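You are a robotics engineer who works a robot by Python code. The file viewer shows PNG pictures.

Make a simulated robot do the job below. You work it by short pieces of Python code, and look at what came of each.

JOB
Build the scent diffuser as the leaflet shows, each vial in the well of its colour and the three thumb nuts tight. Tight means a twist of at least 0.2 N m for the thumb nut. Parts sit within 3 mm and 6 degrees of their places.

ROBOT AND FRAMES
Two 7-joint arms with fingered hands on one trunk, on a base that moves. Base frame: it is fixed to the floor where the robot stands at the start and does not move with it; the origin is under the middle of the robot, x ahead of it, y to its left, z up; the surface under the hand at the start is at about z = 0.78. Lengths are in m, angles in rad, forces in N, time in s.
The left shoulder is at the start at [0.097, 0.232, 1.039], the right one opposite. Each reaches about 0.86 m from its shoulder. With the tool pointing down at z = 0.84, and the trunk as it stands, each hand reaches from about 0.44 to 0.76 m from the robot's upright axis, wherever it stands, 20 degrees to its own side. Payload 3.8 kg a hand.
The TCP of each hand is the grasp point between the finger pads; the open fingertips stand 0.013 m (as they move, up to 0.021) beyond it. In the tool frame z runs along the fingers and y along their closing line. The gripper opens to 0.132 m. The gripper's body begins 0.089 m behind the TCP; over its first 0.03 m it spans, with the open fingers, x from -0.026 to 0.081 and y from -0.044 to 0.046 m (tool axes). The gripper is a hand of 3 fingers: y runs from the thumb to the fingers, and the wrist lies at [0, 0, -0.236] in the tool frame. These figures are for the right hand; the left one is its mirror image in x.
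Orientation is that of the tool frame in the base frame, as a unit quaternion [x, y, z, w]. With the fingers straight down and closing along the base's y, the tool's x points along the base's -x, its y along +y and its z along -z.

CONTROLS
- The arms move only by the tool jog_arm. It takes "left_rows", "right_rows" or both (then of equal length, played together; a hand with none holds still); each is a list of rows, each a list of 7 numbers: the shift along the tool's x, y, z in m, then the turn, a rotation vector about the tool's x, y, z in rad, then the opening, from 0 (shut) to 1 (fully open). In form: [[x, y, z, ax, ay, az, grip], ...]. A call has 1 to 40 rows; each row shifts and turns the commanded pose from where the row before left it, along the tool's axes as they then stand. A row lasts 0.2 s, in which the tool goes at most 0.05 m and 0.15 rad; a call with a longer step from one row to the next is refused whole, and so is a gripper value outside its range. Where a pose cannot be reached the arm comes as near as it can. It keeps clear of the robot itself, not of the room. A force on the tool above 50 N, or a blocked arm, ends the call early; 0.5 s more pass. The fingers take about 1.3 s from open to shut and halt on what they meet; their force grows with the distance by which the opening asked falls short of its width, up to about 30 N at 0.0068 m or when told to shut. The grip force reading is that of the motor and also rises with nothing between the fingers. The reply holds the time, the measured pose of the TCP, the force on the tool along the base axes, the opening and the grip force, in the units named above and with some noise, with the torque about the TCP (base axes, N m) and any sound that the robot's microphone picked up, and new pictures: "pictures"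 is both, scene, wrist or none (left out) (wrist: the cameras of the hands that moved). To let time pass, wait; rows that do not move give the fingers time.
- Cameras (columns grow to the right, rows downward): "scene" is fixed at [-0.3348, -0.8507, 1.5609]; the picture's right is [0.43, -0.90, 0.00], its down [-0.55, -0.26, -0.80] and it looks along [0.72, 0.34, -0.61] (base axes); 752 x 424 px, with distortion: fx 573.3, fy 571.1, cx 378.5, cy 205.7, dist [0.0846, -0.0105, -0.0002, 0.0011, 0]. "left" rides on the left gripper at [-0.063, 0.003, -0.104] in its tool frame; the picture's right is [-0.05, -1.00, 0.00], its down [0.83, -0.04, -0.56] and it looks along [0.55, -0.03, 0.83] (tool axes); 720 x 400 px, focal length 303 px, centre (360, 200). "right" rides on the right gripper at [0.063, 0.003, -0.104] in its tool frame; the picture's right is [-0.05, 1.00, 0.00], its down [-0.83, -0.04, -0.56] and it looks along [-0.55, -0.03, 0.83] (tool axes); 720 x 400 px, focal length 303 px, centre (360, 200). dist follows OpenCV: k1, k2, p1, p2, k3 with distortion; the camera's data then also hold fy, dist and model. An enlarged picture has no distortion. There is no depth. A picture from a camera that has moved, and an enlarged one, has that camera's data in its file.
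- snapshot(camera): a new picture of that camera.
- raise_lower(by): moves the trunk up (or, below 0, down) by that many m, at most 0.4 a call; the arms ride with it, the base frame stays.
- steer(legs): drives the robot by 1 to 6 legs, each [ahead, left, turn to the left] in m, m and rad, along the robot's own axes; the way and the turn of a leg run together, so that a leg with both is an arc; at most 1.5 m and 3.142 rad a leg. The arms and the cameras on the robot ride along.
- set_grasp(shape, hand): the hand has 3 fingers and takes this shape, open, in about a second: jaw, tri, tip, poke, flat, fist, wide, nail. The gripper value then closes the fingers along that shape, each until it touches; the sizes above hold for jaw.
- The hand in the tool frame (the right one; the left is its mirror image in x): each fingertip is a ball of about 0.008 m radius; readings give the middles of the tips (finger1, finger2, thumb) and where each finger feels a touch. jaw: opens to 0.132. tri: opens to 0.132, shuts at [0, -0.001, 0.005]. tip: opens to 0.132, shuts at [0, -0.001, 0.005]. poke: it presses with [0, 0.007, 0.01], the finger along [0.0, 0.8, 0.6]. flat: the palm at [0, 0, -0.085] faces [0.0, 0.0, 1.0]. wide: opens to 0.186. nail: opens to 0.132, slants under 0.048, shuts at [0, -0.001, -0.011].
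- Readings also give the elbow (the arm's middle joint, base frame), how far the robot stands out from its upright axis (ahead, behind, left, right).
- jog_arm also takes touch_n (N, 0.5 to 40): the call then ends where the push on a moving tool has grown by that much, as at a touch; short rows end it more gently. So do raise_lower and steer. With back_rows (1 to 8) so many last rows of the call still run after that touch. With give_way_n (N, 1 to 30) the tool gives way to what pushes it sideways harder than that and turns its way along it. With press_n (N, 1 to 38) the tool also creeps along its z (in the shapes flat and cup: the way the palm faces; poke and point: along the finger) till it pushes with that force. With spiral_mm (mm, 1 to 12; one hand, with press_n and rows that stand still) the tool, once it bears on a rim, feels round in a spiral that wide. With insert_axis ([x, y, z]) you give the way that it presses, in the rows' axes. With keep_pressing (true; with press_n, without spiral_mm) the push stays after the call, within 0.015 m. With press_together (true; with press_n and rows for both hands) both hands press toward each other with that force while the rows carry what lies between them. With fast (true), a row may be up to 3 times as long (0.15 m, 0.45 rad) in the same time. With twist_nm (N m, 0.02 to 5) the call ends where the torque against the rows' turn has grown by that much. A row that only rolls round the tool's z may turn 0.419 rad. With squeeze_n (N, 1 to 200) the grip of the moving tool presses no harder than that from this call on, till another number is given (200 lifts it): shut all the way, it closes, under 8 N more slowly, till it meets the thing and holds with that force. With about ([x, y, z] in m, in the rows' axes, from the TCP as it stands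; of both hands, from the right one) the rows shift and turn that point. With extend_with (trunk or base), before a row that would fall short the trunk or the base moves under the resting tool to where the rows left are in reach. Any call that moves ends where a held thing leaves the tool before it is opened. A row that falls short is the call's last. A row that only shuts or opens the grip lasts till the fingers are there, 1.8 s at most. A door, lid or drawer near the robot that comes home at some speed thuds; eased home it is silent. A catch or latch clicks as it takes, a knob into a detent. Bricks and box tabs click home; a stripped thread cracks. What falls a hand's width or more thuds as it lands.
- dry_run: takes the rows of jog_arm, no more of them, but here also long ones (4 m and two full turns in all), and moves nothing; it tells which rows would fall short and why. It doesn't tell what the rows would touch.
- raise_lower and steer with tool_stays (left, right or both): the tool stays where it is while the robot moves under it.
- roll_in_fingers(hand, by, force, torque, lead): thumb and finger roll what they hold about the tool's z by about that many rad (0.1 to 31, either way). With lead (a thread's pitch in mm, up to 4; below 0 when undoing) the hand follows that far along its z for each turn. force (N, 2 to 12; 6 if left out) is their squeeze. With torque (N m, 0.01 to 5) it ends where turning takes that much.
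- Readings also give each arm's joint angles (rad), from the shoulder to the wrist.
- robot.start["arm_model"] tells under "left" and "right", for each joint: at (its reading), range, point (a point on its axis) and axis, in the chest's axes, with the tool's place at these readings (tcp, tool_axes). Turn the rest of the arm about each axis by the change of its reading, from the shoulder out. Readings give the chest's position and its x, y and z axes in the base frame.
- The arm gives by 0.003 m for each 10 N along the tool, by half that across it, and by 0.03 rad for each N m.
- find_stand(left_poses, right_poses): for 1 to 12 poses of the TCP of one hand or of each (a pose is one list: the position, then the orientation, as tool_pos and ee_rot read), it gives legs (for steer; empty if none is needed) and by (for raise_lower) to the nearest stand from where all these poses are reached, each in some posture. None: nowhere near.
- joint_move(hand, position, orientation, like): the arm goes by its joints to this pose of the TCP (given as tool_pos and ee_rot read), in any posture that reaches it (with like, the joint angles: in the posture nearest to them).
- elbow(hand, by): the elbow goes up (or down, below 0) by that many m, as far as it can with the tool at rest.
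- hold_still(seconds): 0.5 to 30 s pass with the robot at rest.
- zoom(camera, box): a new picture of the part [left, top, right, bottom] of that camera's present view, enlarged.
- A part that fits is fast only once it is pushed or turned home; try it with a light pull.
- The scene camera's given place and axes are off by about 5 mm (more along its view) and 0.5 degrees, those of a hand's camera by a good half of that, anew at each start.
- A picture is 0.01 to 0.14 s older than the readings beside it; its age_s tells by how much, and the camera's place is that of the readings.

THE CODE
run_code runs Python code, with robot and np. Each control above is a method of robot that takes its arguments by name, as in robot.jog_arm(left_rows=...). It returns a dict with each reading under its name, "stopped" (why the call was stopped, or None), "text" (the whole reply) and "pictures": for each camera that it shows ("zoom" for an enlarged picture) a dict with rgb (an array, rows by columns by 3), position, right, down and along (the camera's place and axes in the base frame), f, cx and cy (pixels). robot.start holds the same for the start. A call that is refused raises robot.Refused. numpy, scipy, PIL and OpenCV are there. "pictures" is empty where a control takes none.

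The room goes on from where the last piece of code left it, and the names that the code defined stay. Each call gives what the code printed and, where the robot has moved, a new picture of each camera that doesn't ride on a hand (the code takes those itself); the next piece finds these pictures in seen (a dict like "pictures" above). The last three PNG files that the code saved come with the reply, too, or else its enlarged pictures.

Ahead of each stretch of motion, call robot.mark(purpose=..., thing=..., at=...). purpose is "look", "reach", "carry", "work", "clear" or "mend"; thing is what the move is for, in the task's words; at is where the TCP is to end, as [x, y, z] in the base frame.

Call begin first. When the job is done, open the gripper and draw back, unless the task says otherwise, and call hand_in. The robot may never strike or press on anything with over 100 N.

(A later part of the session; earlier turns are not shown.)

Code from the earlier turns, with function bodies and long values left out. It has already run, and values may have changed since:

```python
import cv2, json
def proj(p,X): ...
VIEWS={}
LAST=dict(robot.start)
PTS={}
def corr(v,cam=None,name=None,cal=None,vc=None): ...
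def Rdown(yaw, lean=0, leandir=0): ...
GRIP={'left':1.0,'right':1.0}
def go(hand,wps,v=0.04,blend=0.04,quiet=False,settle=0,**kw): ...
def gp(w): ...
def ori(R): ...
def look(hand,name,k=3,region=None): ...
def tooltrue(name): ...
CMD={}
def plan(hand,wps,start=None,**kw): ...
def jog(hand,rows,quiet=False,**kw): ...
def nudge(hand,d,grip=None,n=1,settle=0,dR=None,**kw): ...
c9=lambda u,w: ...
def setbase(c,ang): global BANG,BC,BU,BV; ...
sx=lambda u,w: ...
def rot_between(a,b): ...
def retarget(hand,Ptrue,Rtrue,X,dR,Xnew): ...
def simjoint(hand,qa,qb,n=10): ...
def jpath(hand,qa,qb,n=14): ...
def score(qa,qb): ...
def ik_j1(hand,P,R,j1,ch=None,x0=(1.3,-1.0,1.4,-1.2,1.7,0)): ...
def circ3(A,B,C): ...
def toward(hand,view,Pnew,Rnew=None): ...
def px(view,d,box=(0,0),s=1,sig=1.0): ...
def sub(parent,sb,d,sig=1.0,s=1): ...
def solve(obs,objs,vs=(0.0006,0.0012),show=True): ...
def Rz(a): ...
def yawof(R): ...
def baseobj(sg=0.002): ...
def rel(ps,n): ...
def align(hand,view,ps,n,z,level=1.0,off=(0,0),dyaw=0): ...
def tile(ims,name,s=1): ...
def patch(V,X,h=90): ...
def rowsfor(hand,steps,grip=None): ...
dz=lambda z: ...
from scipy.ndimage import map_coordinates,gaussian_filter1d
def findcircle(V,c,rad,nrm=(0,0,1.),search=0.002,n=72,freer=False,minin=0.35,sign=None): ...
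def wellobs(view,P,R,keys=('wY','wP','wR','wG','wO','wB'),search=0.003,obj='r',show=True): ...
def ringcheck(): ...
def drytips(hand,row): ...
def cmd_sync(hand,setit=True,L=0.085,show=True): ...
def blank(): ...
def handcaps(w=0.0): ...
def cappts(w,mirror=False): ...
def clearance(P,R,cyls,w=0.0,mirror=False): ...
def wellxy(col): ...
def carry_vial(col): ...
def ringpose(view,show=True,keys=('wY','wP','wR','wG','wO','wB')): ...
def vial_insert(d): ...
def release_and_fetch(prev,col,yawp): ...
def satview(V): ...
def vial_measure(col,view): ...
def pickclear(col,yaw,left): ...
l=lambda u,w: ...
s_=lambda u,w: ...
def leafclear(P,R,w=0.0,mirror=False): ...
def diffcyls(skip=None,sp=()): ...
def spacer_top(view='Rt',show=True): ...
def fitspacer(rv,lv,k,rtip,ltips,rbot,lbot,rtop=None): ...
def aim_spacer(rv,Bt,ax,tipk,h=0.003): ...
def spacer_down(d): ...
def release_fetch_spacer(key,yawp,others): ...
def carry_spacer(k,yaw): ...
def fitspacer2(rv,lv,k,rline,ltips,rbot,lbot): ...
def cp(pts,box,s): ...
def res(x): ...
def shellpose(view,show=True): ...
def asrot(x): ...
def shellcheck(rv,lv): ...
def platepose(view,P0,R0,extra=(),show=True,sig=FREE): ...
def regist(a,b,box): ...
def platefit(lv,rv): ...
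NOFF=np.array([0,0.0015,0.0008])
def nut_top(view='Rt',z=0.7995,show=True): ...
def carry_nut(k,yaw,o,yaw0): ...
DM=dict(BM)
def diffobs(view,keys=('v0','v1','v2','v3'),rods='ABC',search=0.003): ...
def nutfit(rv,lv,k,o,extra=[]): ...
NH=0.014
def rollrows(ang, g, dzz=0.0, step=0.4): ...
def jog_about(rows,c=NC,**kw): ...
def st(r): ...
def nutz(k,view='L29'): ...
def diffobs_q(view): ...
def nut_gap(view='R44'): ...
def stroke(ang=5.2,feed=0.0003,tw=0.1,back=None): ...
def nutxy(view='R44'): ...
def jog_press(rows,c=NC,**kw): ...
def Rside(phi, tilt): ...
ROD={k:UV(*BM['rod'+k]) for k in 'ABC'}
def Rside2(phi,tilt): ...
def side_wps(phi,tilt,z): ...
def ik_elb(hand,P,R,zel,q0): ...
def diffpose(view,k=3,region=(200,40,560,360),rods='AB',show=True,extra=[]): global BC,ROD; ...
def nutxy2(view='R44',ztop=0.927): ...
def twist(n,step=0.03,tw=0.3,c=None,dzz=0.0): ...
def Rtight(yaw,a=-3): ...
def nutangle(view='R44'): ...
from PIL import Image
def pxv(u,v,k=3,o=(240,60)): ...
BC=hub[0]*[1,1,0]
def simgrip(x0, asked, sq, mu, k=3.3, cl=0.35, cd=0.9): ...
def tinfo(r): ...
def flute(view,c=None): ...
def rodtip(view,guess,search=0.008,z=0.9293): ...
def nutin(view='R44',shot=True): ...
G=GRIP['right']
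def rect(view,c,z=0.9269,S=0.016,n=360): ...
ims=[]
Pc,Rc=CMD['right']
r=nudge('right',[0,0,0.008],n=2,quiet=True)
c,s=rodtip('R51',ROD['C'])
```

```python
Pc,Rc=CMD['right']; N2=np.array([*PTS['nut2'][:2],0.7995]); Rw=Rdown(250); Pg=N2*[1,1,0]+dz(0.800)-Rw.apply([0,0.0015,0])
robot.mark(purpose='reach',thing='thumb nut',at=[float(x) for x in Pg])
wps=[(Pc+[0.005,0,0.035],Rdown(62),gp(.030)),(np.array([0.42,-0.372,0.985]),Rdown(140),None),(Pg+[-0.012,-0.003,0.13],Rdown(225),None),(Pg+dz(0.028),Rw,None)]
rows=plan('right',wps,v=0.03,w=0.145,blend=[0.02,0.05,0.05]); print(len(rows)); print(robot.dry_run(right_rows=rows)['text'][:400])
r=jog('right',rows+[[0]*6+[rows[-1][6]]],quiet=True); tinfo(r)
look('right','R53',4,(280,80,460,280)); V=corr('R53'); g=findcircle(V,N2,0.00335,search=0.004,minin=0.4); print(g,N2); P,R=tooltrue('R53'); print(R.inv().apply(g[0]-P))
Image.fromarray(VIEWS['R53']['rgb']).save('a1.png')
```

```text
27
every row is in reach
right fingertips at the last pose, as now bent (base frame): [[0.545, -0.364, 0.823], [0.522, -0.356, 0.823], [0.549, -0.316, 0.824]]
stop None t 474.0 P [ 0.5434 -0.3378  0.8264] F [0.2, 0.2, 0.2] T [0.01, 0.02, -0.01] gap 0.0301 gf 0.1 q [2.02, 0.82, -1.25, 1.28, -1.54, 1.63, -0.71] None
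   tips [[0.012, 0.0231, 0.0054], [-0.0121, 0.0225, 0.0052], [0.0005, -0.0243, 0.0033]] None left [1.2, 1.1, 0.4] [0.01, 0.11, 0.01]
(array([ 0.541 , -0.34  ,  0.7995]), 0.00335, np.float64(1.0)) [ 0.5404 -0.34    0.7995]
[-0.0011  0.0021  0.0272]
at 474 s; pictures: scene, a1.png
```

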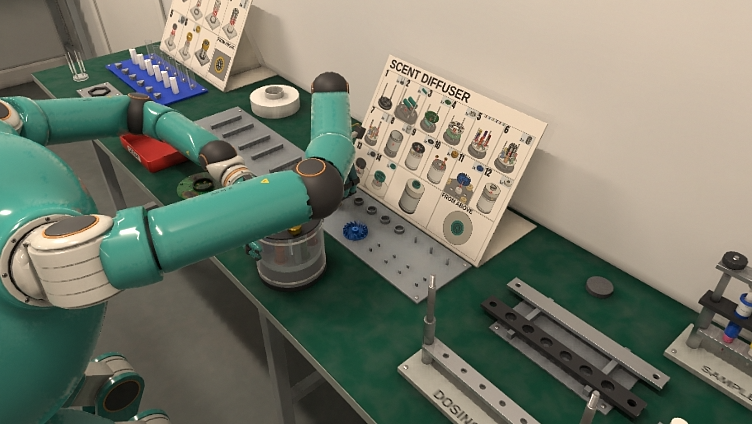

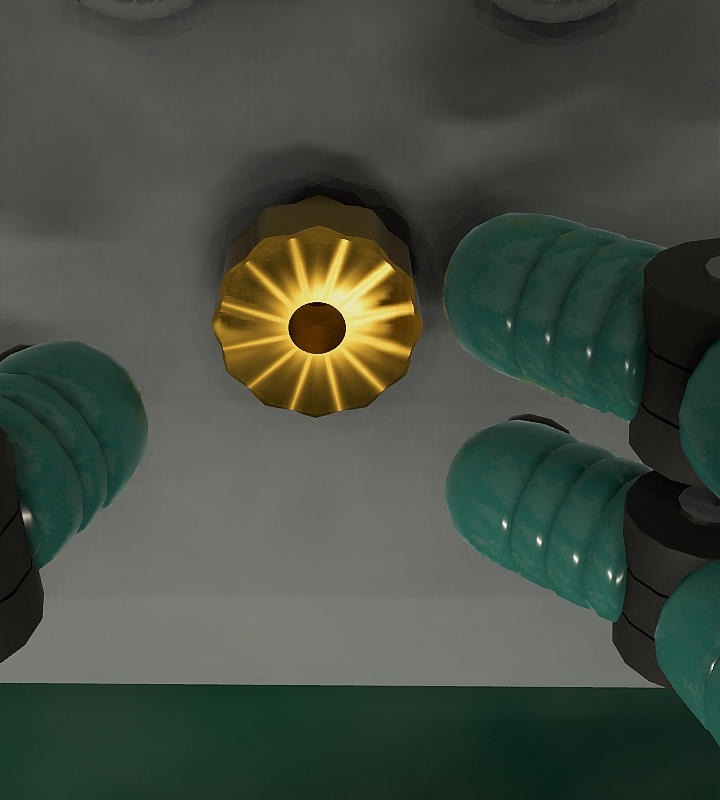

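```python
cmd_sync('right'); Pc,Rc=CMD['right']; N2=g[0]; Rw=Rdown(250); Pg=N2*[1,1,0]+dz(0.800)-Rw.apply([0,0.0015,0])
print(Pg,Pc,P)
r=go('right',[(Pg+dz(0.012),Rw,None,0.012),(Pg,None,None,0.006)],blend=0.005,quiet=True); tinfo(r)
r=jog('right',[[0]*6+[gp(.009)]],squeeze_n=8,quiet=True); tinfo(r)
print(NH,NOFF)
look('right','R54',5,(290,120,434,270)); V=corr('R54'); P,R=tooltrue('R54'); g2=findcircle(V,N2,0.00335,search=0.003,minin=0.4); print(g2,R.inv().apply(g2[0]-P))
Image.fromarray(VIEWS['R54']['rgb']).save('a1.png')
```

```text
cmd [ 0.5409 -0.3387  0.8277] yaw 249.92 z [ 0.0005  0.0001 -1.    ] n 12 res 0.31 | was [ 0.5409 -0.3386  0.828 ] yaw 250.00 z [ 0. -0. -1.]
[ 0.5416 -0.3386  0.8   ] [ 0.5409 -0.3387  0.8277] [ 0.5428 -0.3385  0.8267]
stop None t 475.1 P [ 0.5436 -0.338   0.8007] F [0.0, -0.7, 0.4] T [-0.03, -0.01, 0.0] gap 0.0301 gf 0.1 q [1.99, 0.81, -1.26, 1.29, -1.57, 1.58, -0.7] None
   tips [[0.012, 0.0231, 0.0054], [-0.0121, 0.0225, 0.0052], [0.0005, -0.0243, 0.0033]] [[0.0112, 0.0215, 0.015], None, None] left [1.1, 1.2, -0.1] [0.01, 0.09, -0.04]
stop None t 476.2 P [ 0.5435 -0.338   0.8002] F [-1.1, -0.1, 0.3] T [0.01, 0.03, 0.0] gap 0.0127 gf 8.6 q [1.99, 0.81, -1.26, 1.29, -1.57, 1.58, -0.7] None
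   tips [[0.0121, 0.014, 0.0058], [-0.0117, 0.0143, 0.0054], [0.0002, -0.0126, 0.0038]] [[0.008, 0.0107, 0.0045], [-0.009, 0.0102, 0.0048], [-0.0004, -0.0094, 0.0029]] left [0.1, 0.5, -0.5] [0.05, 0.07, -0.06]
0.014 [0.     0.0015 0.0008]
(array([ 0.5428, -0.341 ,  0.7995]), 0.00335, np.float64(1.0)) [0.0001 0.003  0.0011]
at 476 s; pictures: scene, a1.png
```

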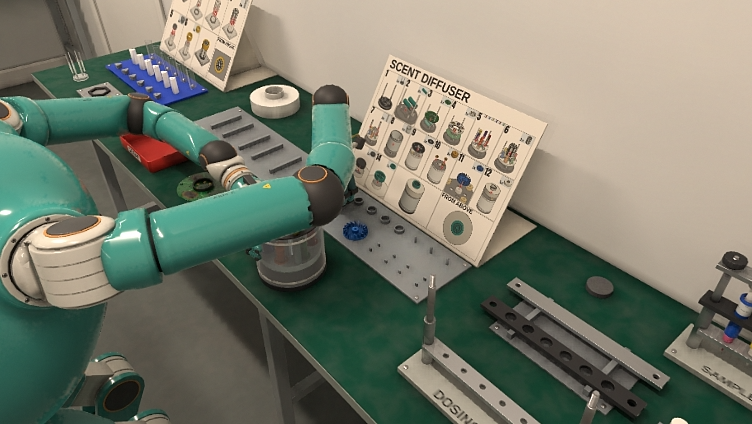

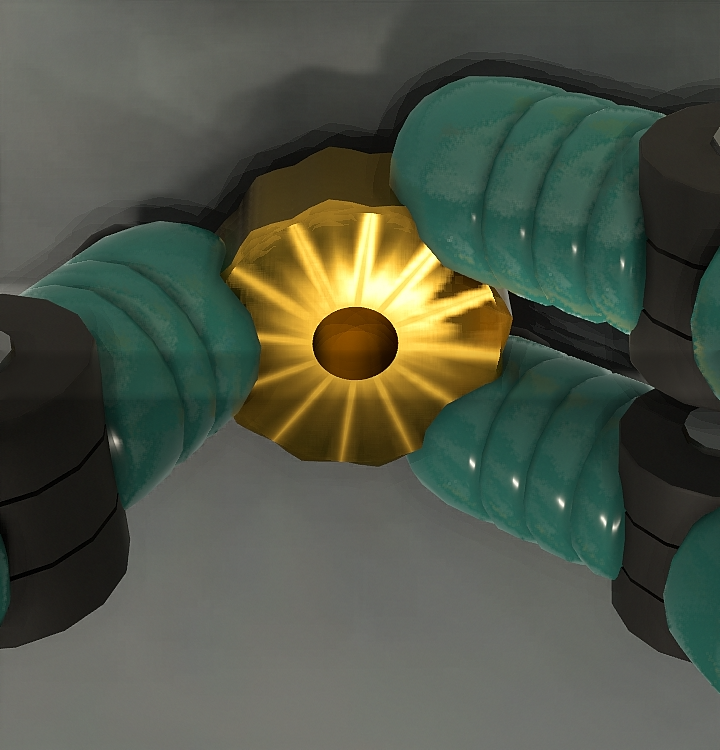

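```python
ROD['B']=np.array([0.3826,-0.3705,0.9293]); o=np.array([0.0001,0.003,0.0011])
carry_nut('B',360,o,250); tinfo(LAST|{'stopped':None})
look('right','R55',4,(200,40,560,360)); Image.fromarray(VIEWS['R55']['rgb']).save('a1.png')
```

```text
stopped: None | t 481.1
 right P [ 0.38   -0.3701  0.9497] yaw 359.9 zaxis [-0.001 -0.001 -1.   ] F [0.6, 0.7, -0.3] T [0.02, 0.0, 0.01] gap 0.0124 gf 8.3 q [2.12, 1.3, -1.1, 1.9, -1.26, 1.8, -2.4]
 note: right joints allow a turn about the tool's z of: [5.411, -0.524]
[[0.0121, 0.014, 0.0058], [-0.0118, 0.0134, 0.0047], [0.0002, -0.013, 0.0046]] [[0.0084, 0.0097, 0.0056], [-0.0094, 0.0102, 0.005], [0.0006, -0.0086, 0.0038]]
stop None t 481.1 P [ 0.38   -0.3701  0.9497] F [0.6, 0.7, -0.3] T [0.02, 0.0, 0.01] gap 0.0124 gf 8.3 q [2.12, 1.3, -1.1, 1.9, -1.26, 1.8, -2.4] snap
   tips [[0.0121, 0.014, 0.0058], [-0.0118, 0.0134, 0.0047], [0.0002, -0.013, 0.0046]] [[0.0084, 0.0097, 0.0056], [-0.0094, 0.0102, 0.005], [0.0006, -0.0086, 0.0038]] left [0.3, 0.8, -0.6] [0.01, 0.11, -0.02]
at 481 s; pictures: scene, a1.png
```

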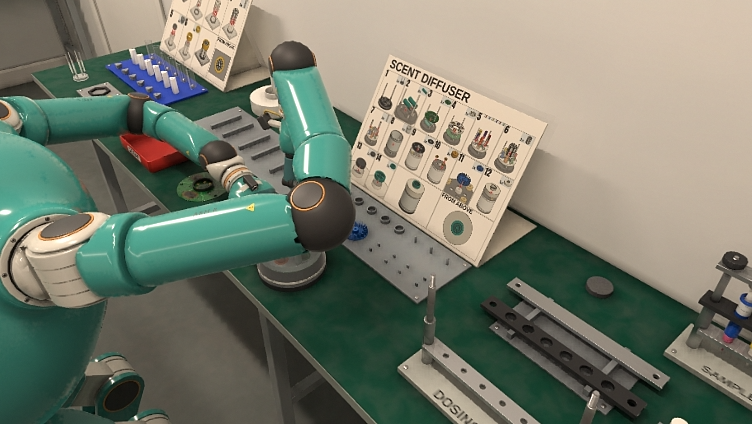

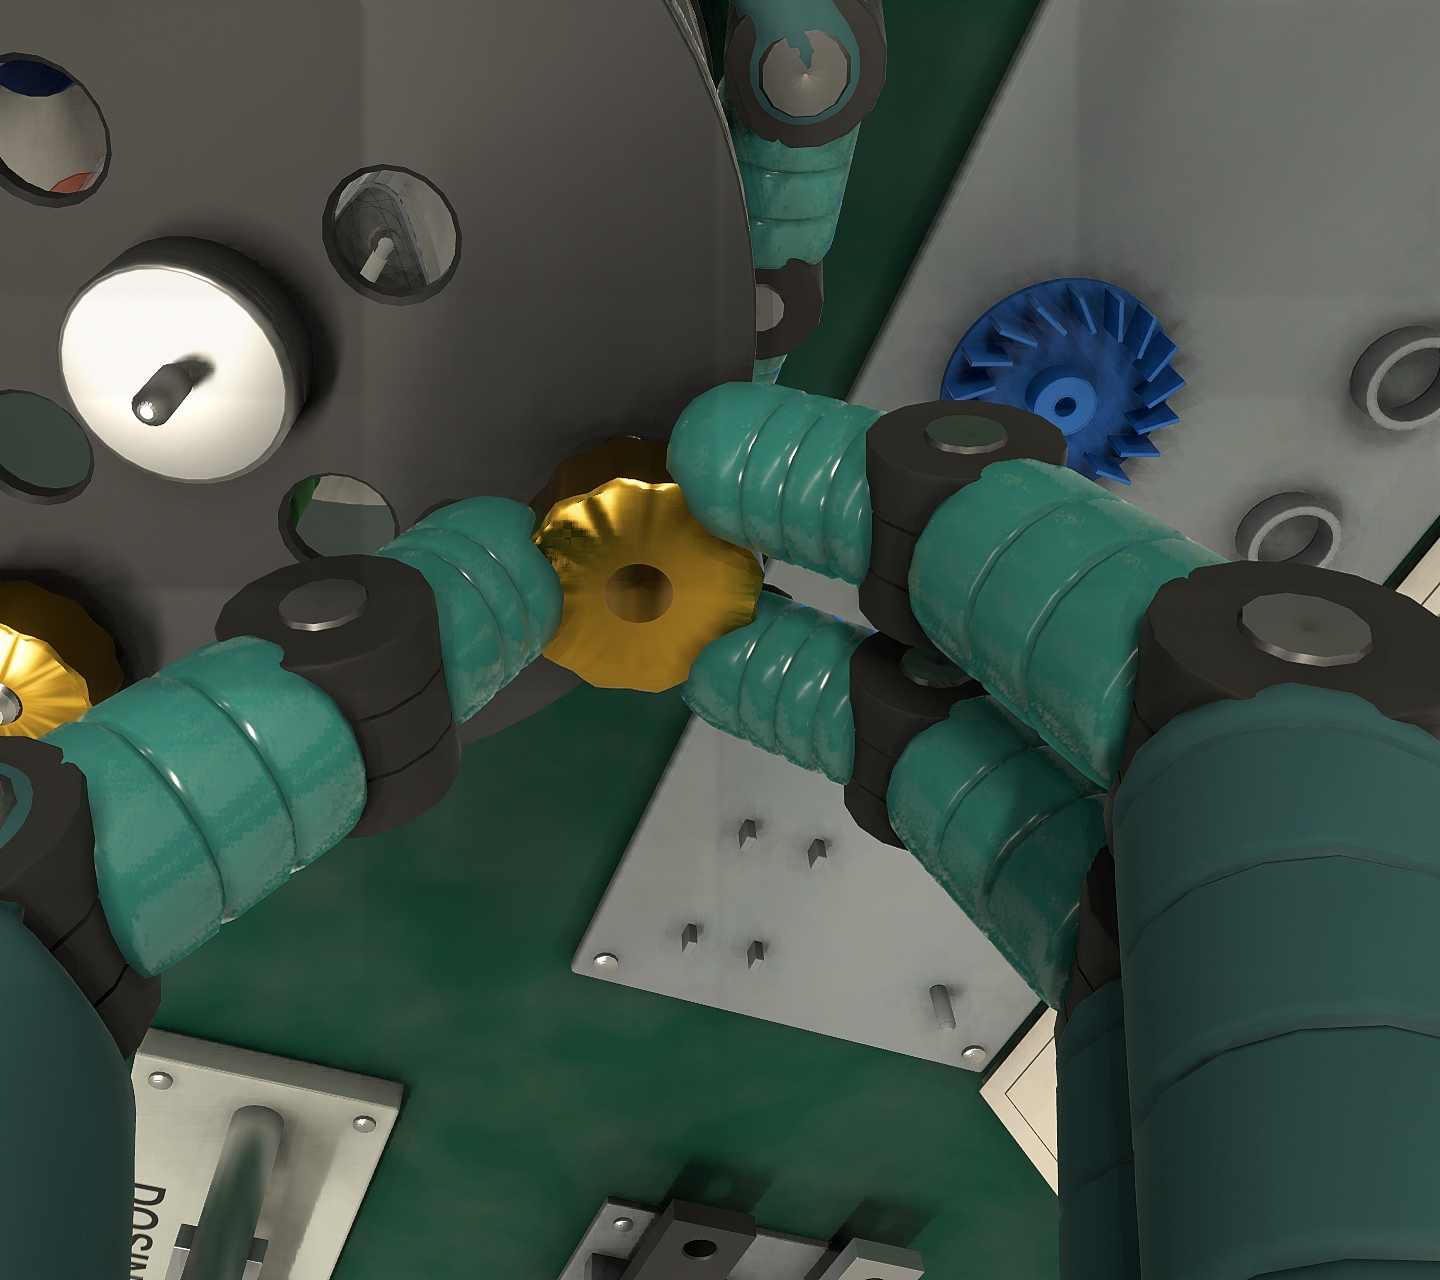

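```python
LAST.pop('heard',None)
ps=diffpose('R56',4,(120,0,480,300),rods='AC'); print(ROD)
V=corr('R56'); P,R=tooltrue('R56'); f=findcircle(V,P+R.apply(o),0.00335,search=0.003,minin=0.4); print(f,R.inv().apply(f[0]-P),(f[0]-ROD['B'])*1000)
im=V['rgb'].copy()
for k in ['v0','v1','v2','v3','rodA','rodB','rodC','shaft']:
    u,w=proj(V,BC+Rz(BANG).apply(DM[k]))[0]; cv2.drawMarker(im,(int(u),int(w)),(255,0,255),cv2.MARKER_CROSS,14,1)
Image.fromarray(im).save('a1.png')
```

```text
R56 ['b:v0', 'b:v1', 'b:v2', 'b:v3']
rms 0.58 [] {'R56': [0.0, 0.0, -0.0, 0.0, -0.0, 0.0]}
[ 0.3323 -0.3548  0.    ] -20.30615279039724
{'A': array([ 0.3326, -0.3027,  0.9293]), 'B': array([ 0.3811, -0.3728,  0.9293]), 'C': array([ 0.2987, -0.3945,  0.9293])}
(array([ 0.3828, -0.3696,  0.9488]), 0.00335, np.float64(0.9861111111111112)) [0.0003 0.0024 0.0011] [ 1.6936  3.1856 19.5252]
at 481 s; pictures: a1.png
```

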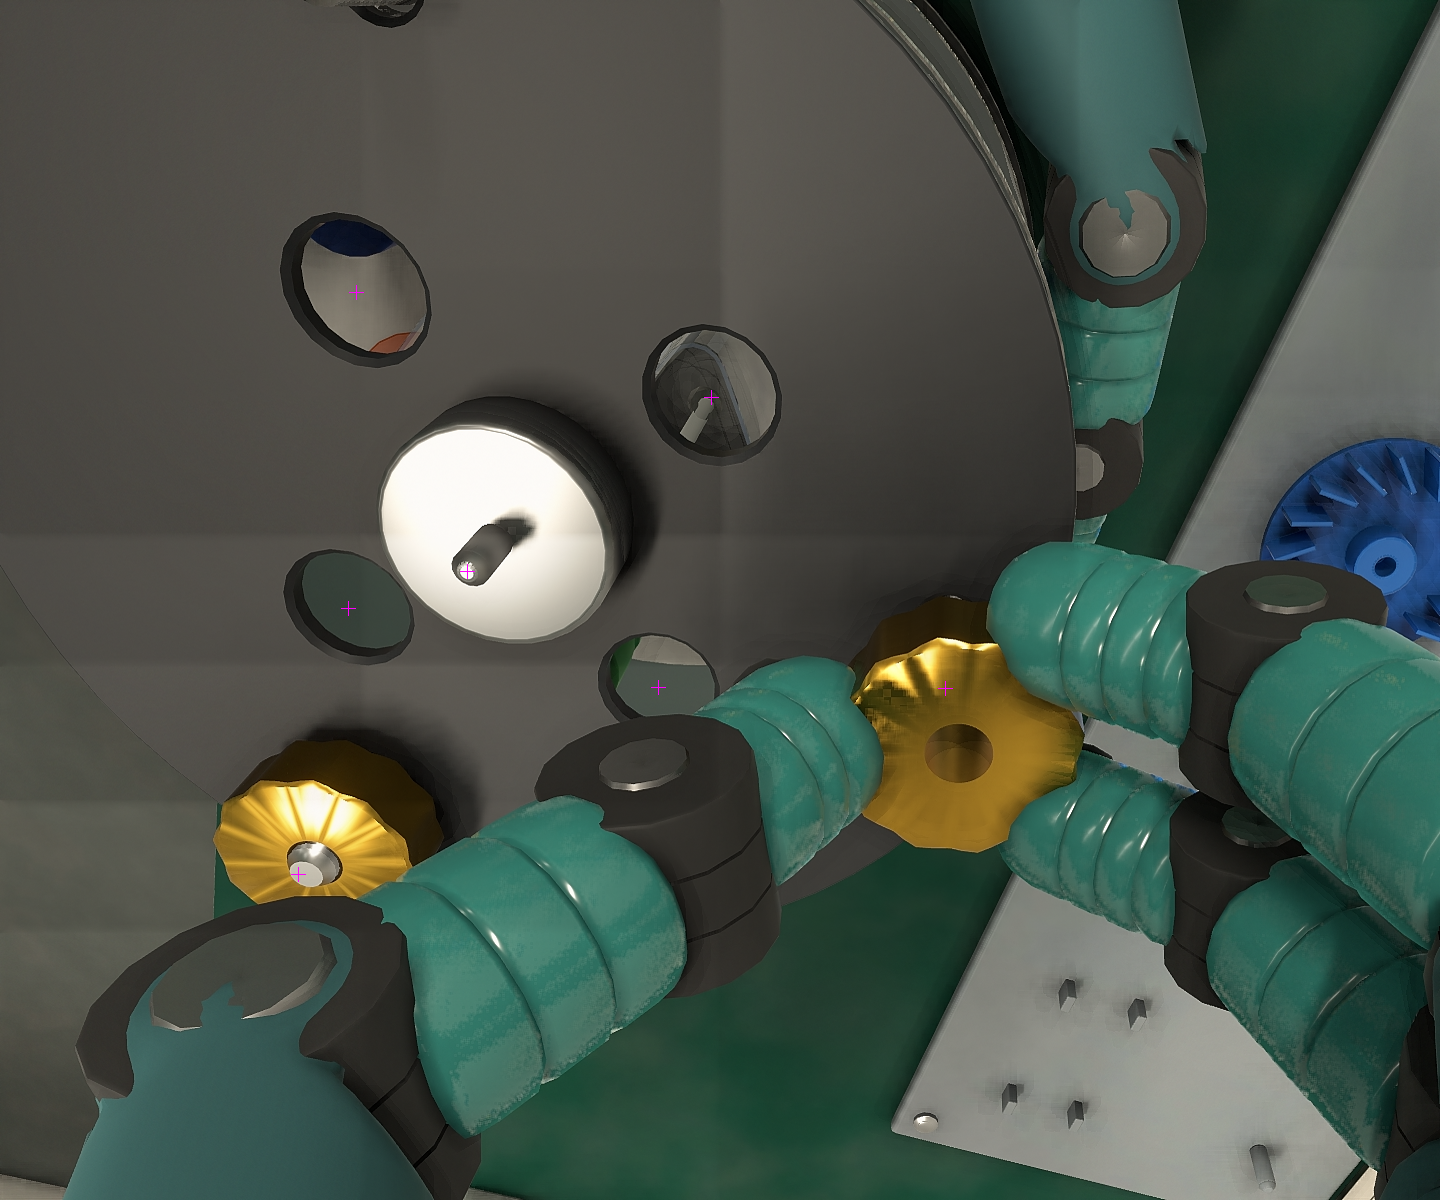

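```python
c,s=rodtip('R56',ROD['C'],0.004); print(c,s,(c-ROD['C'])*1000)
dB=np.array([0.0004,0.0006,0]); RB_=ROD['B']+dB
d=RB_-f[0]; d[2]=-0.004; print(d)
r=nudge('right',d,n=2,settle=1,quiet=True); tinfo(r)
ps=diffpose('R57',4,(120,0,480,300),rods=''); V=corr('R57'); P,R=tooltrue('R57'); f=findcircle(V,P+R.apply(o),0.00335,search=0.003,minin=0.4); print(f,R.inv().apply(f[0]-P),(f[0]-ROD['B']-dB)*1000)
Image.fromarray(V['rgb'][400:1000,700:1300]).save('a1.png')
```

```text
[ 0.2996 -0.3944  0.9293] 0.839587926864624 [0.9589 0.094  0.    ]
[-0.0013 -0.0026 -0.004 ]
stop None t 482.0 P [ 0.3775 -0.3731  0.9456] F [-0.5, 0.4, -0.5] T [-0.02, 0.05, -0.02] gap 0.0124 gf 7.8 q [2.11, 1.31, -1.1, 1.91, -1.26, 1.79, -2.4] None
   tips [[0.0121, 0.014, 0.0058], [-0.0118, 0.0134, 0.0047], [0.0002, -0.013, 0.0046]] [[0.0078, 0.0099, 0.0052], [-0.0086, 0.01, 0.0053], [0.0008, -0.0095, 0.0042]] left [-0.6, 0.7, 0.5] [0.06, 0.12, 0.0]
R57 ['b:v0', 'b:v1', 'b:v2']
rms 0.04 [] {'R57': [0.0, 0.0, 0.0, -0.0, 0.0, 0.0]}
[ 0.3318 -0.3549 -0.    ] -20.236815161724145
(array([ 0.3802, -0.3723,  0.9454]), 0.00335, np.float64(1.0)) [0.0003 0.0024 0.0011] [-0.7409 -0.0156 16.1005]
at 482 s; pictures: scene, a1.png
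```

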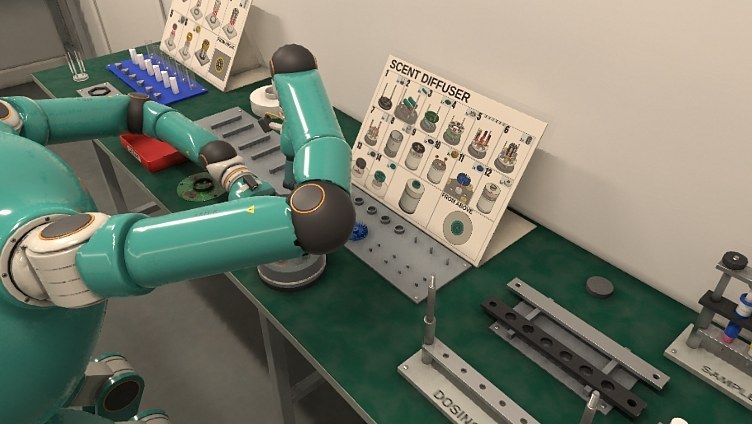

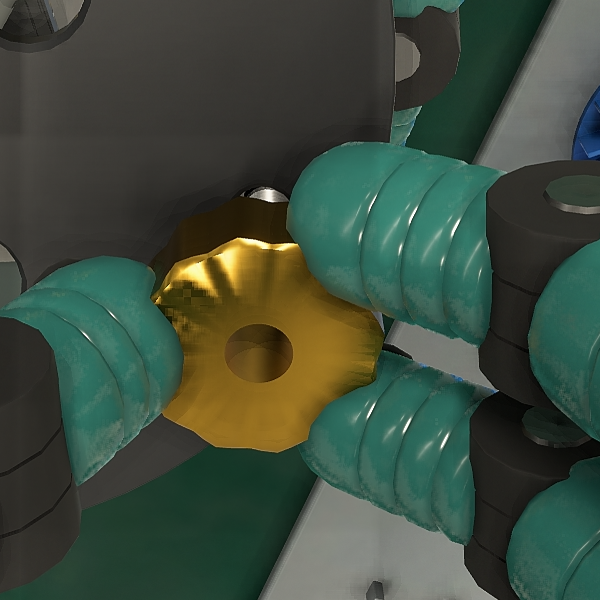

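```python
R=CMD['right'][1]; G=GRIP['right']
rows=[[*map(float,R.inv().apply([0.0006,0,-0.001])),0,0,0,G]]+[[0,0,0.0025,0,0,0,G]]*4+[[0,0,0.001,0,0,0,G]]*4
r=jog('right',rows,touch_n=3.5,quiet=True); tinfo(r)
if r['stopped']: cmd_sync('right')
print(nutin()); print(nut_gap('R58'))
Image.fromarray(VIEWS['R44']['rgb']).save('a1.png')
```

```text
stop stopped in row 9 (right hand): the force on the tool changed by as much as was asked; the commanded pose now lies on the row's line, as far along as the tool got t 484.6 P [ 0.38   -0.3735  0.9325] F [-1.3, 1.1, 0.9] T [0.01, -0.03, -0.02] gap 0.0117 gf 8.0 q [2.11, 1.32, -1.13, 1.92, -1.28, 1.76, -2.41] None
   tips [[0.0121, 0.014, 0.0058], [-0.0118, 0.0134, 0.0047], [0.0002, -0.013, 0.0046]] [[0.0083, 0.0113, 0.0053], [-0.0093, 0.0099, 0.0051], [0.0001, -0.0091, 0.0034]] left [1.3, -1.3, -0.7] [0.0, 0.09, -0.03]
cmd [ 0.3789 -0.3732  0.9326] yaw 359.99 z [-0.001  -0.0004 -1.    ] n 13 res 0.42 | was [ 0.3801 -0.3735  0.9323] yaw 359.88 z [ 0.002  -0.0011 -1.    ]
(array([0.0006, 0.0027, 0.0045]), array([ 0.3828, -0.3729,  0.9293]), 0.6405760049819946)
(np.float64(0.001652087507430488), np.float64(0.9722222222222222), np.float64(0.8472222222222222), array([0.0014, 0.0028, 0.    ]))
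at 485 s; pictures: scene, a1.png
```

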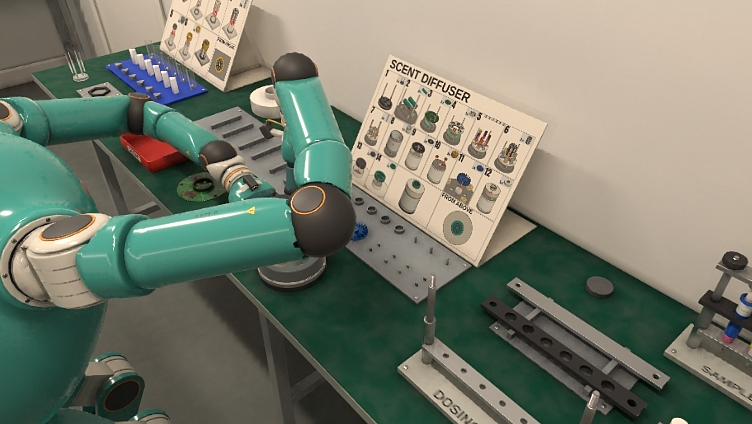

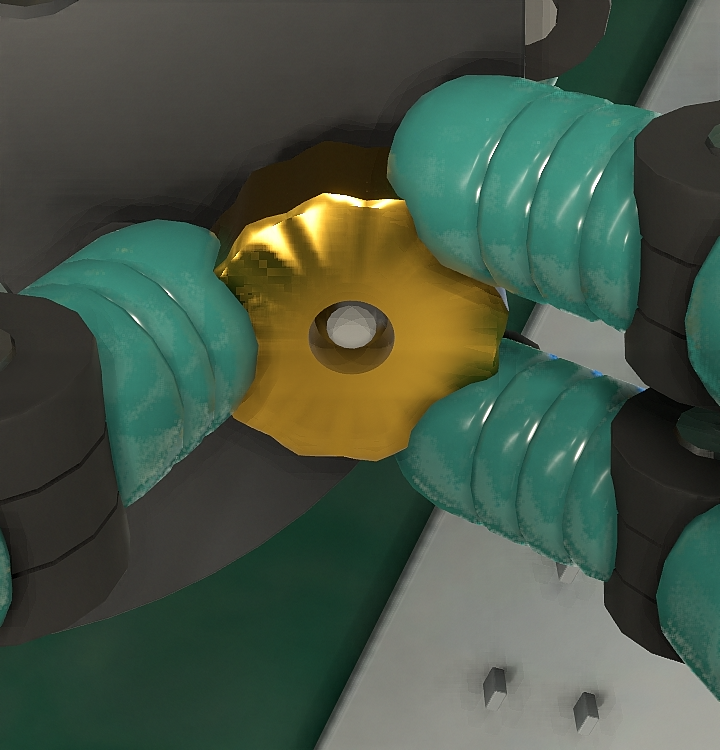

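```python
NC2=np.array([0.0002,0.0022,0])
def stroke2(ang=5.5,feed=0.0007,tw=0.12,back=None,c=None):
    back=ang if back is None else back; c=NC2 if c is None else c
    r=jog_about([[0]*6+[gp(.026)]]+rollrows(-back,gp(.026))+[[0]*6+[gp(.009)]],c=c,squeeze_n=6)
    if r['stopped']: tinfo(r); return r
    r=jog_about(rollrows(ang,gp(.009),feed),c=c,twist_nm=tw); tinfo(r); return r
robot.mark(purpose='work',thing='thumb nut',at=[0.3806,-0.3729,0.9296])
r=jog_about(rollrows(5.2,gp(.009),0.0009),c=NC2,twist_nm=0.12); tinfo(r); print(nut_gap('R58'),nutin())
if not r['stopped']:
    r=stroke2(5.5); print(nut_gap('R58'),nutin())
Image.fromarray(VIEWS['R44']['rgb']).save('a1.png')
```

```text
stop None t 487.8 P [ 0.3813 -0.3753  0.9309] F [0.0, -1.9, 3.3] T [0.01, -0.03, -0.01] gap 0.0114 gf 8.1 q [2.43, 1.36, -1.57, 1.93, -1.18, 1.56, 2.72] None
   tips [[0.0121, 0.014, 0.0058], [-0.0118, 0.0134, 0.0047], [0.0002, -0.013, 0.0046]] [[0.0078, 0.0099, 0.0049], [-0.0087, 0.0104, 0.0051], [-0.0004, -0.0093, 0.0044]] left [1.2, -0.8, -0.2] [0.04, 0.15, -0.08]
(np.float64(0.0008105360465038873), np.float64(1.0), np.float64(1.0), array([ 0.0008,  0.0026, -0.    ])) (array([0.0001, 0.0026, 0.0045]), array([ 0.382 , -0.3728,  0.9293]), 0.8028267025947571)
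stop None t 497.7 P [ 0.3815 -0.375   0.9299] F [0.5, 0.2, 0.3] T [-0.02, 0.0, 0.03] gap 0.017 gf 6.1 q [2.4, 1.36, -1.54, 1.93, -1.19, 1.57, 2.73] None
   tips [[0.0117, 0.0155, 0.0045], [-0.012, 0.0163, 0.005], [-0.0002, -0.0174, 0.004]] [[0.0074, 0.0121, 0.0051], [-0.0068, 0.0121, 0.0046], [0.0, -0.0096, 0.0045]] left [-0.2, -0.9, 0.1] [0.05, 0.06, -0.04]
(np.float64(-2.0509152101862765e-05), np.float64(1.0), np.float64(1.0), array([ 0.0009,  0.0023, -0.    ])) (array([0.0001, 0.0023, 0.0045]), array([ 0.3821, -0.3728,  0.9293]), 0.8347143530845642)
at 498 s; pictures: scene, a1.png
```

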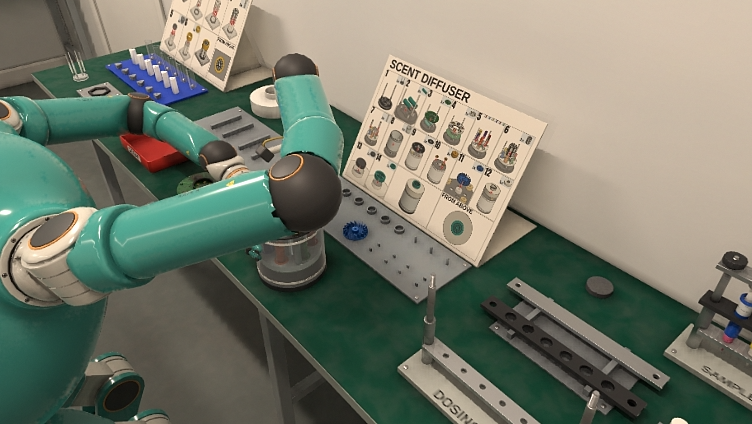

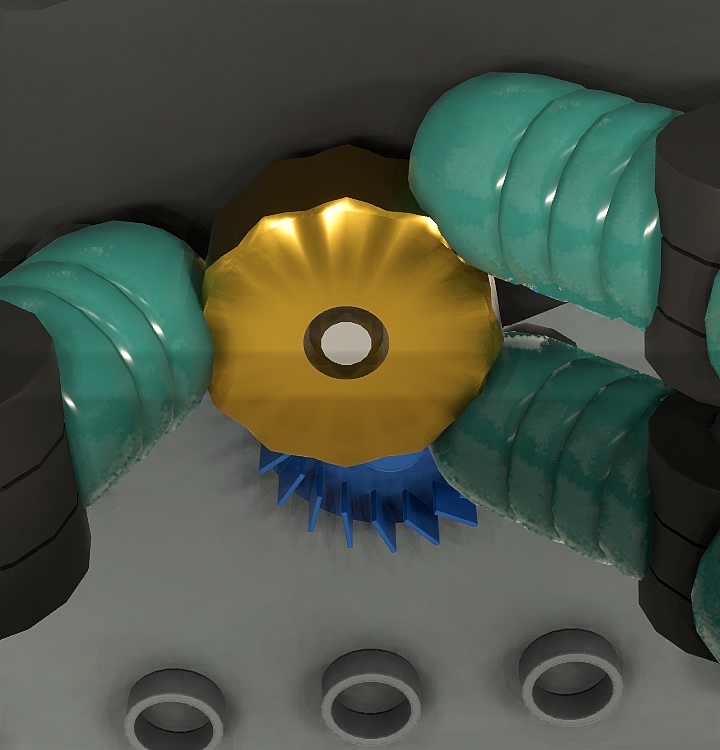

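```python
for i in range(2):
    r=stroke2(5.5,feed=0.0001); print(nut_gap('R58'),nutin())
    if r['stopped']: break
Image.fromarray(VIEWS['R44']['rgb']).save('a1.png')
```

```text
stop None t 506.8 P [ 0.3802 -0.3744  0.9304] F [0.5, -0.2, -0.6] T [-0.01, 0.01, 0.04] gap 0.017 gf 5.7 q [2.41, 1.36, -1.55, 1.92, -1.18, 1.57, 2.72] None
   tips [[0.0114, 0.0145, 0.0048], [-0.012, 0.0163, 0.005], [-0.0002, -0.0174, 0.004]] [[0.0073, 0.0104, 0.0051], [-0.0082, 0.0113, 0.0055], [0.0007, -0.0106, 0.004]] left [0.9, -0.4, 0.6] [0.0, 0.11, -0.03]
(np.float64(-0.0008824578299895853), np.float64(0.9861111111111112), np.float64(1.0), array([0.0015, 0.0022, 0.    ])) (array([0.    , 0.0021, 0.0045]), array([ 0.3813, -0.3724,  0.9293]), 0.7892580032348633)
stop None t 516.5 P [ 0.38   -0.375   0.9322] F [0.9, 0.5, 2.0] T [0.02, -0.02, 0.03] gap 0.0164 gf 5.0 q [2.41, 1.36, -1.56, 1.92, -1.19, 1.56, 2.71] None
   tips [[0.0121, 0.016, 0.0045], [-0.012, 0.0163, 0.005], [-0.0002, -0.0174, 0.004]] [[0.0065, 0.0129, 0.0047], [-0.008, 0.0103, 0.0053], [0.0007, -0.0095, 0.0047]] left [0.0, -0.1, 0.8] [0.05, 0.09, -0.09]
(np.float64(-0.00044305711773796685), np.float64(0.4722222222222222), np.float64(1.0), array([ 0.002,  0.001, -0.   ])) (array([-0.    ,  0.0021,  0.0045]), array([ 0.3813, -0.3734,  0.9293]), 0.8214275240898132)
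at 517 s; pictures: scene, a1.png
```

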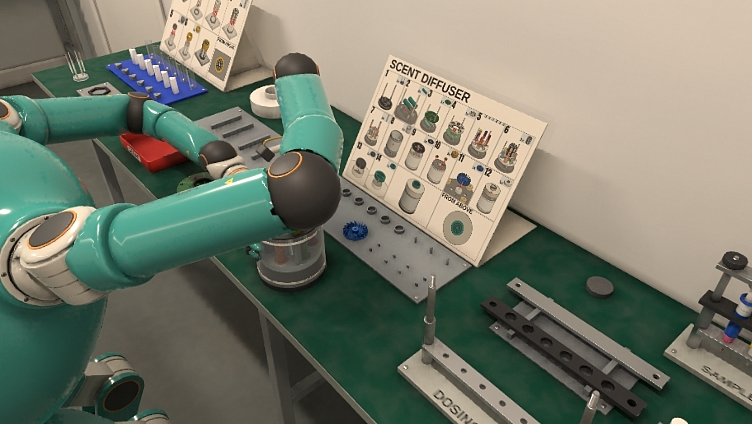

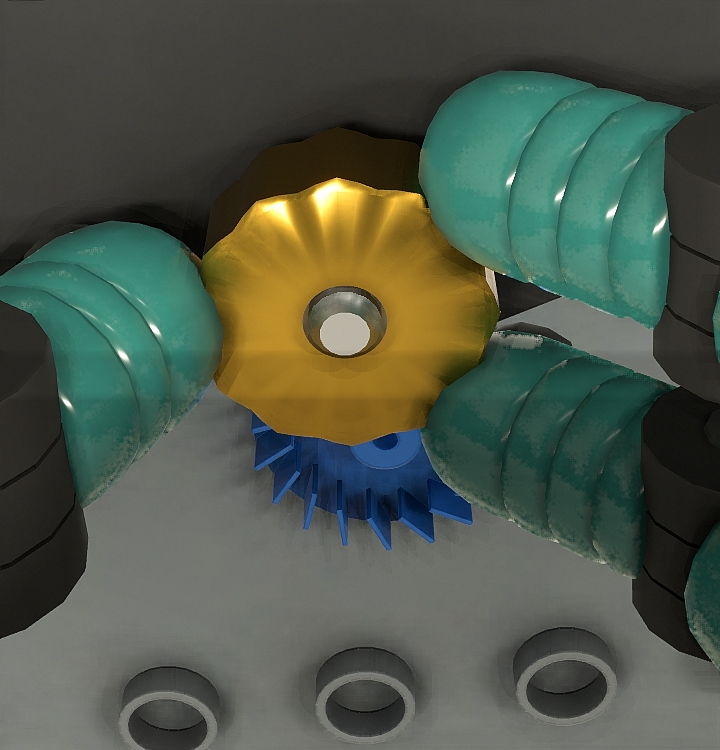

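```python
def nut_gap2(view='R44'):
    P,R=tooltrue(view); c,s=rodtip(view,P); V=corr(view); best=None
    for z in np.arange(-0.003,0.0026,0.0005):
        b=findcircle(V,c+dz(z),0.00335,search=0.0006,minin=0.3)
        if b is not None and (best is None or b[2]>best[2]): best=b
    o=V['position']; h=(c-o)[:2]; t=np.linalg.norm(h)/(o[2]-c[2]); h/=np.linalg.norm(h)
    return round(float((best[0][2]-c[2]+(best[0]-c)[:2]@h/t)*1000),2),round(float(best[2]),2),P
for v in ['R44','R46','R48','R49','R50','R51']: print(v,nut_gap2(v))
print(CMD['right'][0]); blank()
```

```text
R44 (-1.75, 0.96, array([ 0.3802, -0.3753,  0.9323]))
R46 (2.87, 0.58, array([ 0.2902, -0.3942,  0.9331]))
R48 (-2.34, 0.83, array([ 0.3033, -0.3989,  0.9288]))
R49 (-2.43, 0.81, array([ 0.3028, -0.3988,  0.9294]))
R50 (-2.28, 0.83, array([ 0.3011, -0.3985,  0.9296]))
R51 (-2.36, 0.82, array([ 0.3037, -0.3982,  0.9369]))
[ 0.3803 -0.375   0.9308]
at 517 s; pictures: z0.png
```

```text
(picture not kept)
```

```python
rows=[[0]*6+[gp(.026)]]+rollrows(-5.5,gp(.026),0.0016)+[[0]*6+[gp(.009)]]
r=jog_about(rows,c=NC2,squeeze_n=6); tinfo(r)
r=jog_about(rollrows(3.0,gp(.009),0.0002),c=NC2,twist_nm=0.12); tinfo(r); print(nutin(),nut_gap2())
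Image.fromarray(VIEWS['R44']['rgb']).save('a1.png')
```

```text
stop None t 522.0 P [ 0.379  -0.3749  0.9301] F [0.2, 0.6, 0.3] T [0.02, -0.04, -0.01] gap 0.0156 gf 4.2 q [2.06, 1.31, -1.1, 1.92, -1.3, 1.76, -2.71] None
   tips [[0.012, 0.0168, 0.0053], [-0.0122, 0.0152, 0.0047], [-0.0002, -0.0174, 0.004]] [[0.0065, 0.0127, 0.0059], [-0.0067, 0.0106, 0.005], [0.0008, -0.0106, 0.0038]] left [-0.1, -0.6, -0.2] [0.0, 0.09, -0.07]
stop None t 524.3 P [ 0.384  -0.3707  0.9297] F [-1.8, -0.7, 0.0] T [-0.01, 0.03, -0.03] gap 0.0153 gf 6.6 q [2.25, 1.33, -1.35, 1.92, -1.24, 1.66, 0.26] None
   tips [[0.012, 0.0168, 0.0053], [-0.0118, 0.0152, 0.0052], [-0.0002, -0.0164, 0.0042]] [[0.0076, 0.0139, 0.0057], [-0.0078, 0.0101, 0.0063], [0.0013, -0.0091, 0.0046]] left [-0.5, 0.5, 0.4] [-0.04, 0.07, 0.01]
(array([0.0007, 0.0024, 0.0045]), array([ 0.3814, -0.3726,  0.9293]), 0.8128292560577393) (-2.23, 1.0, array([ 0.3833, -0.3709,  0.9297]))
at 524 s; pictures: scene, a1.png
```

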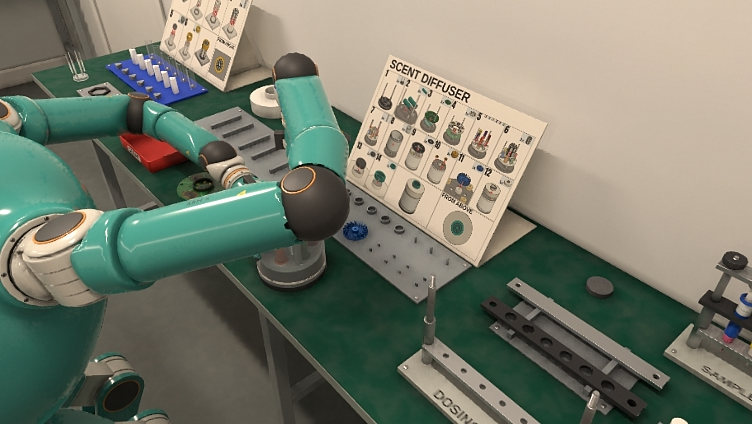

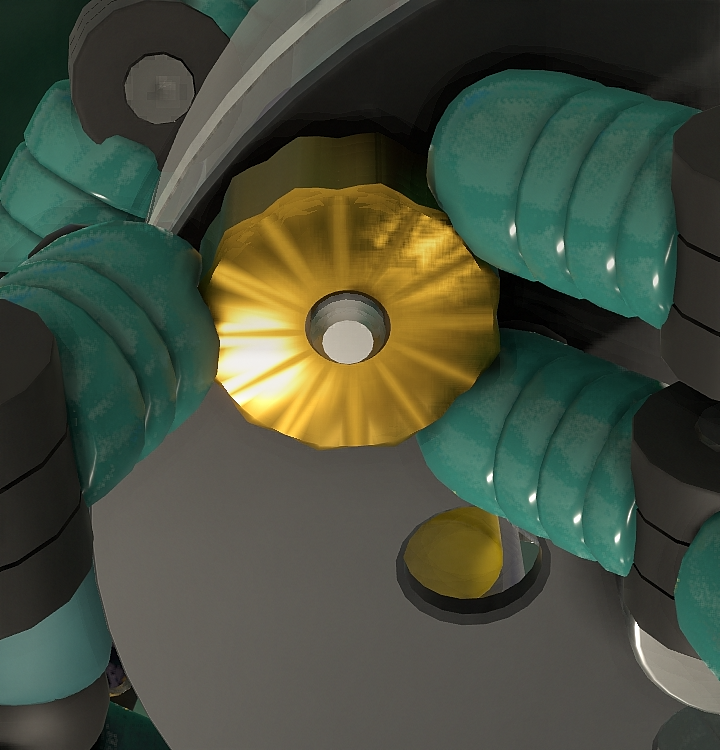

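```python
NT=np.array([0.0015,0.0024,0.0])
r=jog_about([[-0.0008,0,0,0,0,0,gp(.005)],[0]*6+[gp(.005)],[0]*6+[gp(.005)]],c=NT,squeeze_n=19); tinfo(r)
print(nutin('R60'),nut_gap2('R60')); ims=[rect('R60',nutin('R60',False)[1])]
if r['right_finger_force']>12 and r['right_finger_gap']>0.008:
    r=jog_about([[0,0,0,0,0,0.1,gp(.005)]]*16,c=NT,twist_nm=0.1); tinfo(r); print(ori(CMD['right'][1]),nutin('R61'),nut_gap2('R61')); ims.append(rect('R61',nutin('R61',False)[1]))
Image.fromarray(cv2.resize(np.hstack(ims),None,fx=2,fy=2,interpolation=cv2.INTER_CUBIC)).save('a1.png')
```

```text
stop None t 525.5 P [ 0.3839 -0.3708  0.9296] F [-0.5, 1.0, -2.5] T [0.01, 0.0, 0.05] gap 0.0157 gf 19.0 q [2.25, 1.33, -1.35, 1.92, -1.24, 1.66, 0.26] None
   tips [[0.0117, 0.016, 0.0052], [-0.012, 0.0141, 0.0053], [0.0003, -0.0148, 0.0026]] [[0.0068, 0.012, 0.0052], [-0.0075, 0.0097, 0.0048], [0.0006, -0.0092, 0.0034]] left [-1.0, -1.1, 0.3] [0.02, 0.11, -0.03]
(array([0.0007, 0.0023, 0.0045]), array([ 0.382 , -0.3722,  0.9293]), 0.8732852339744568) (-2.25, 0.99, array([ 0.3839, -0.3706,  0.9296]))
stop stopped in row 4 (right hand): the held thing left the tool; the commanded pose is now the measured one t 526.7 P [ 0.3849 -0.3721  0.9378] F [-1.4, -0.5, 2.9] T [0.01, -0.01, 0.01] gap 0.0025 gf 18.5 q [2.26, 1.34, -1.34, 1.91, -1.23, 1.66, 0.48] None
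   tips [[0.0119, 0.0001, 0.0007], [-0.0121, -0.0019, -0.0004], [-0.0004, 0.0029, -0.0039]] [None, None, [0.0012, 0.0044, 0.0064]] left [0.8, -0.6, 0.3] [-0.08, 0.13, -0.02]
yaw 192.62 z [ 0.0054  0.0036 -1.    ] (array([0.0004, 0.0088, 0.0044]), array([ 0.3761, -0.3732,  0.9293]), 0.15422570705413818) (1.64, 0.68, array([ 0.3846, -0.3709,  0.9376]))
at 527 s; pictures: scene, a1.png
```

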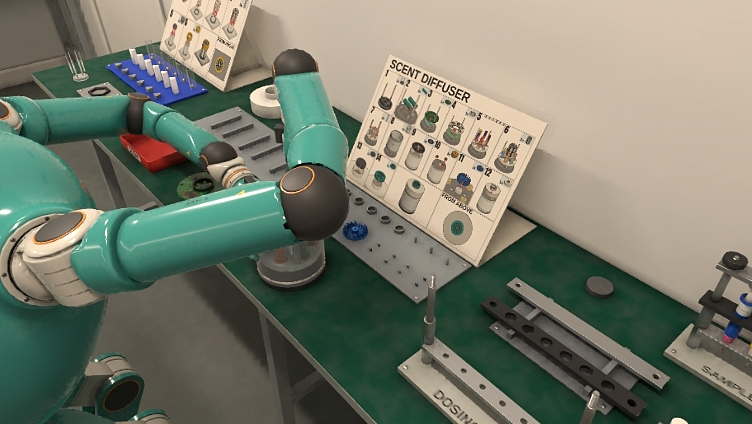

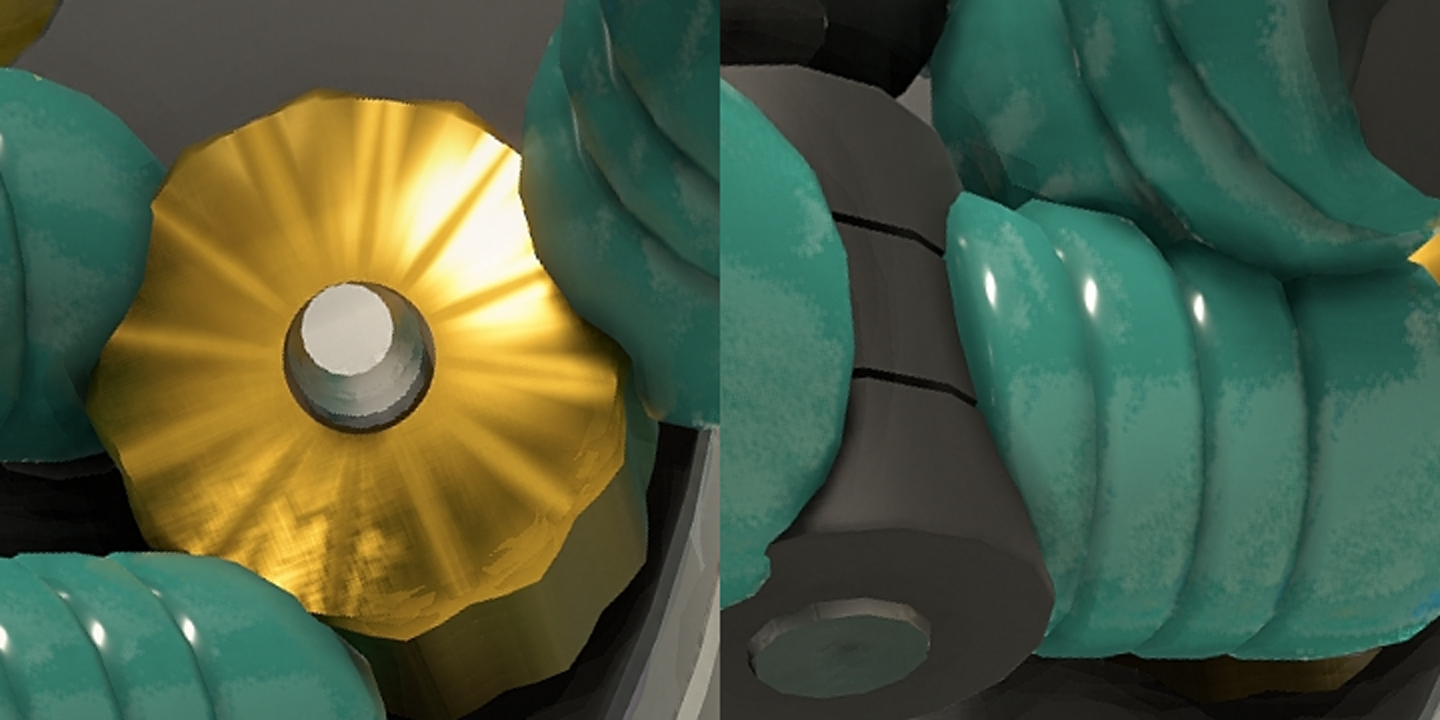

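```python
cmd_sync('right'); Pc,Rc=CMD['right']; RODB=np.array([0.3817,-0.3724,0.9293])
robot.mark(purpose='mend',thing='thumb nut',at=[0.383,-0.372,0.929])
r=jog('right',[[0]*6+[gp(.028)]],quiet=True); tinfo(r); o,c,s=nutin(); print(o,c,s,nut_gap2())
if s>0.5: RODB=c
P,R=tooltrue('R44'); err=P-CMD['right'][0]; print('err',err)
Rw=Rtight(188,-4.5); NT=np.array([0.0015,0.0018,0.0045]); Pg=RODB-Rw.apply(NT); Pg[2]=0.9288
r=go('right',[(Pg+dz(0.004)-err*[.5,.5,0],Rw,None,0.003),(Pg-err*[.5,.5,0],Rw,gp(.026),0.002)],blend=0.002,settle=1,quiet=True); tinfo(r); print(nutin(),nut_gap2())
Image.fromarray(VIEWS['R44']['rgb']).save('a1.png')
```

```text
cmd [ 0.3837 -0.3716  0.9347] yaw 192.62 z [ 0.0054  0.0036 -1.    ] n 13 res 0.29 | was [ 0.3837 -0.3716  0.9347] yaw 192.62 z [ 0.0054  0.0036 -1.    ]
stop None t 528.8 P [ 0.3836 -0.3715  0.9349] F [-0.3, 0.1, -0.8] T [0.0, -0.02, 0.0] gap 0.0283 gf 0.2 q [2.26, 1.34, -1.34, 1.92, -1.23, 1.66, 0.47] None
   tips [[0.012, 0.0224, 0.0047], [-0.0115, 0.0213, 0.0048], [-0.0003, -0.0239, 0.0048]] None left [-0.9, 2.0, 0.8] [0.11, 0.08, 0.13]
[0.0006 0.0032 0.0045] [ 0.3801 -0.3724  0.9293] 0.9285804629325867 (-2.26, 0.92, array([ 0.383 , -0.3711,  0.935 ]))
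err [-0.0007  0.0005  0.0004]
stop None t 530.0 P [ 0.3828 -0.37    0.928 ] F [-0.5, 0.0, 0.6] T [0.02, 0.0, -0.01] gap 0.026 gf 0.1 q [2.26, 1.29, -1.36, 1.86, -1.2, 1.71, 0.55] None
   tips [[0.0114, 0.0208, 0.0046], [-0.0129, 0.0217, 0.0047], [-0.0001, -0.0223, 0.0033]] None left [-0.9, -1.5, -0.4] [0.08, 0.13, -0.04]
(array([0.0034, 0.0014, 0.0046]), array([ 0.3809, -0.3736,  0.9293]), 0.9351615309715271) (-2.25, 0.94, array([ 0.3821, -0.37  ,  0.9286]))
at 530 s; pictures: scene, a1.png
```

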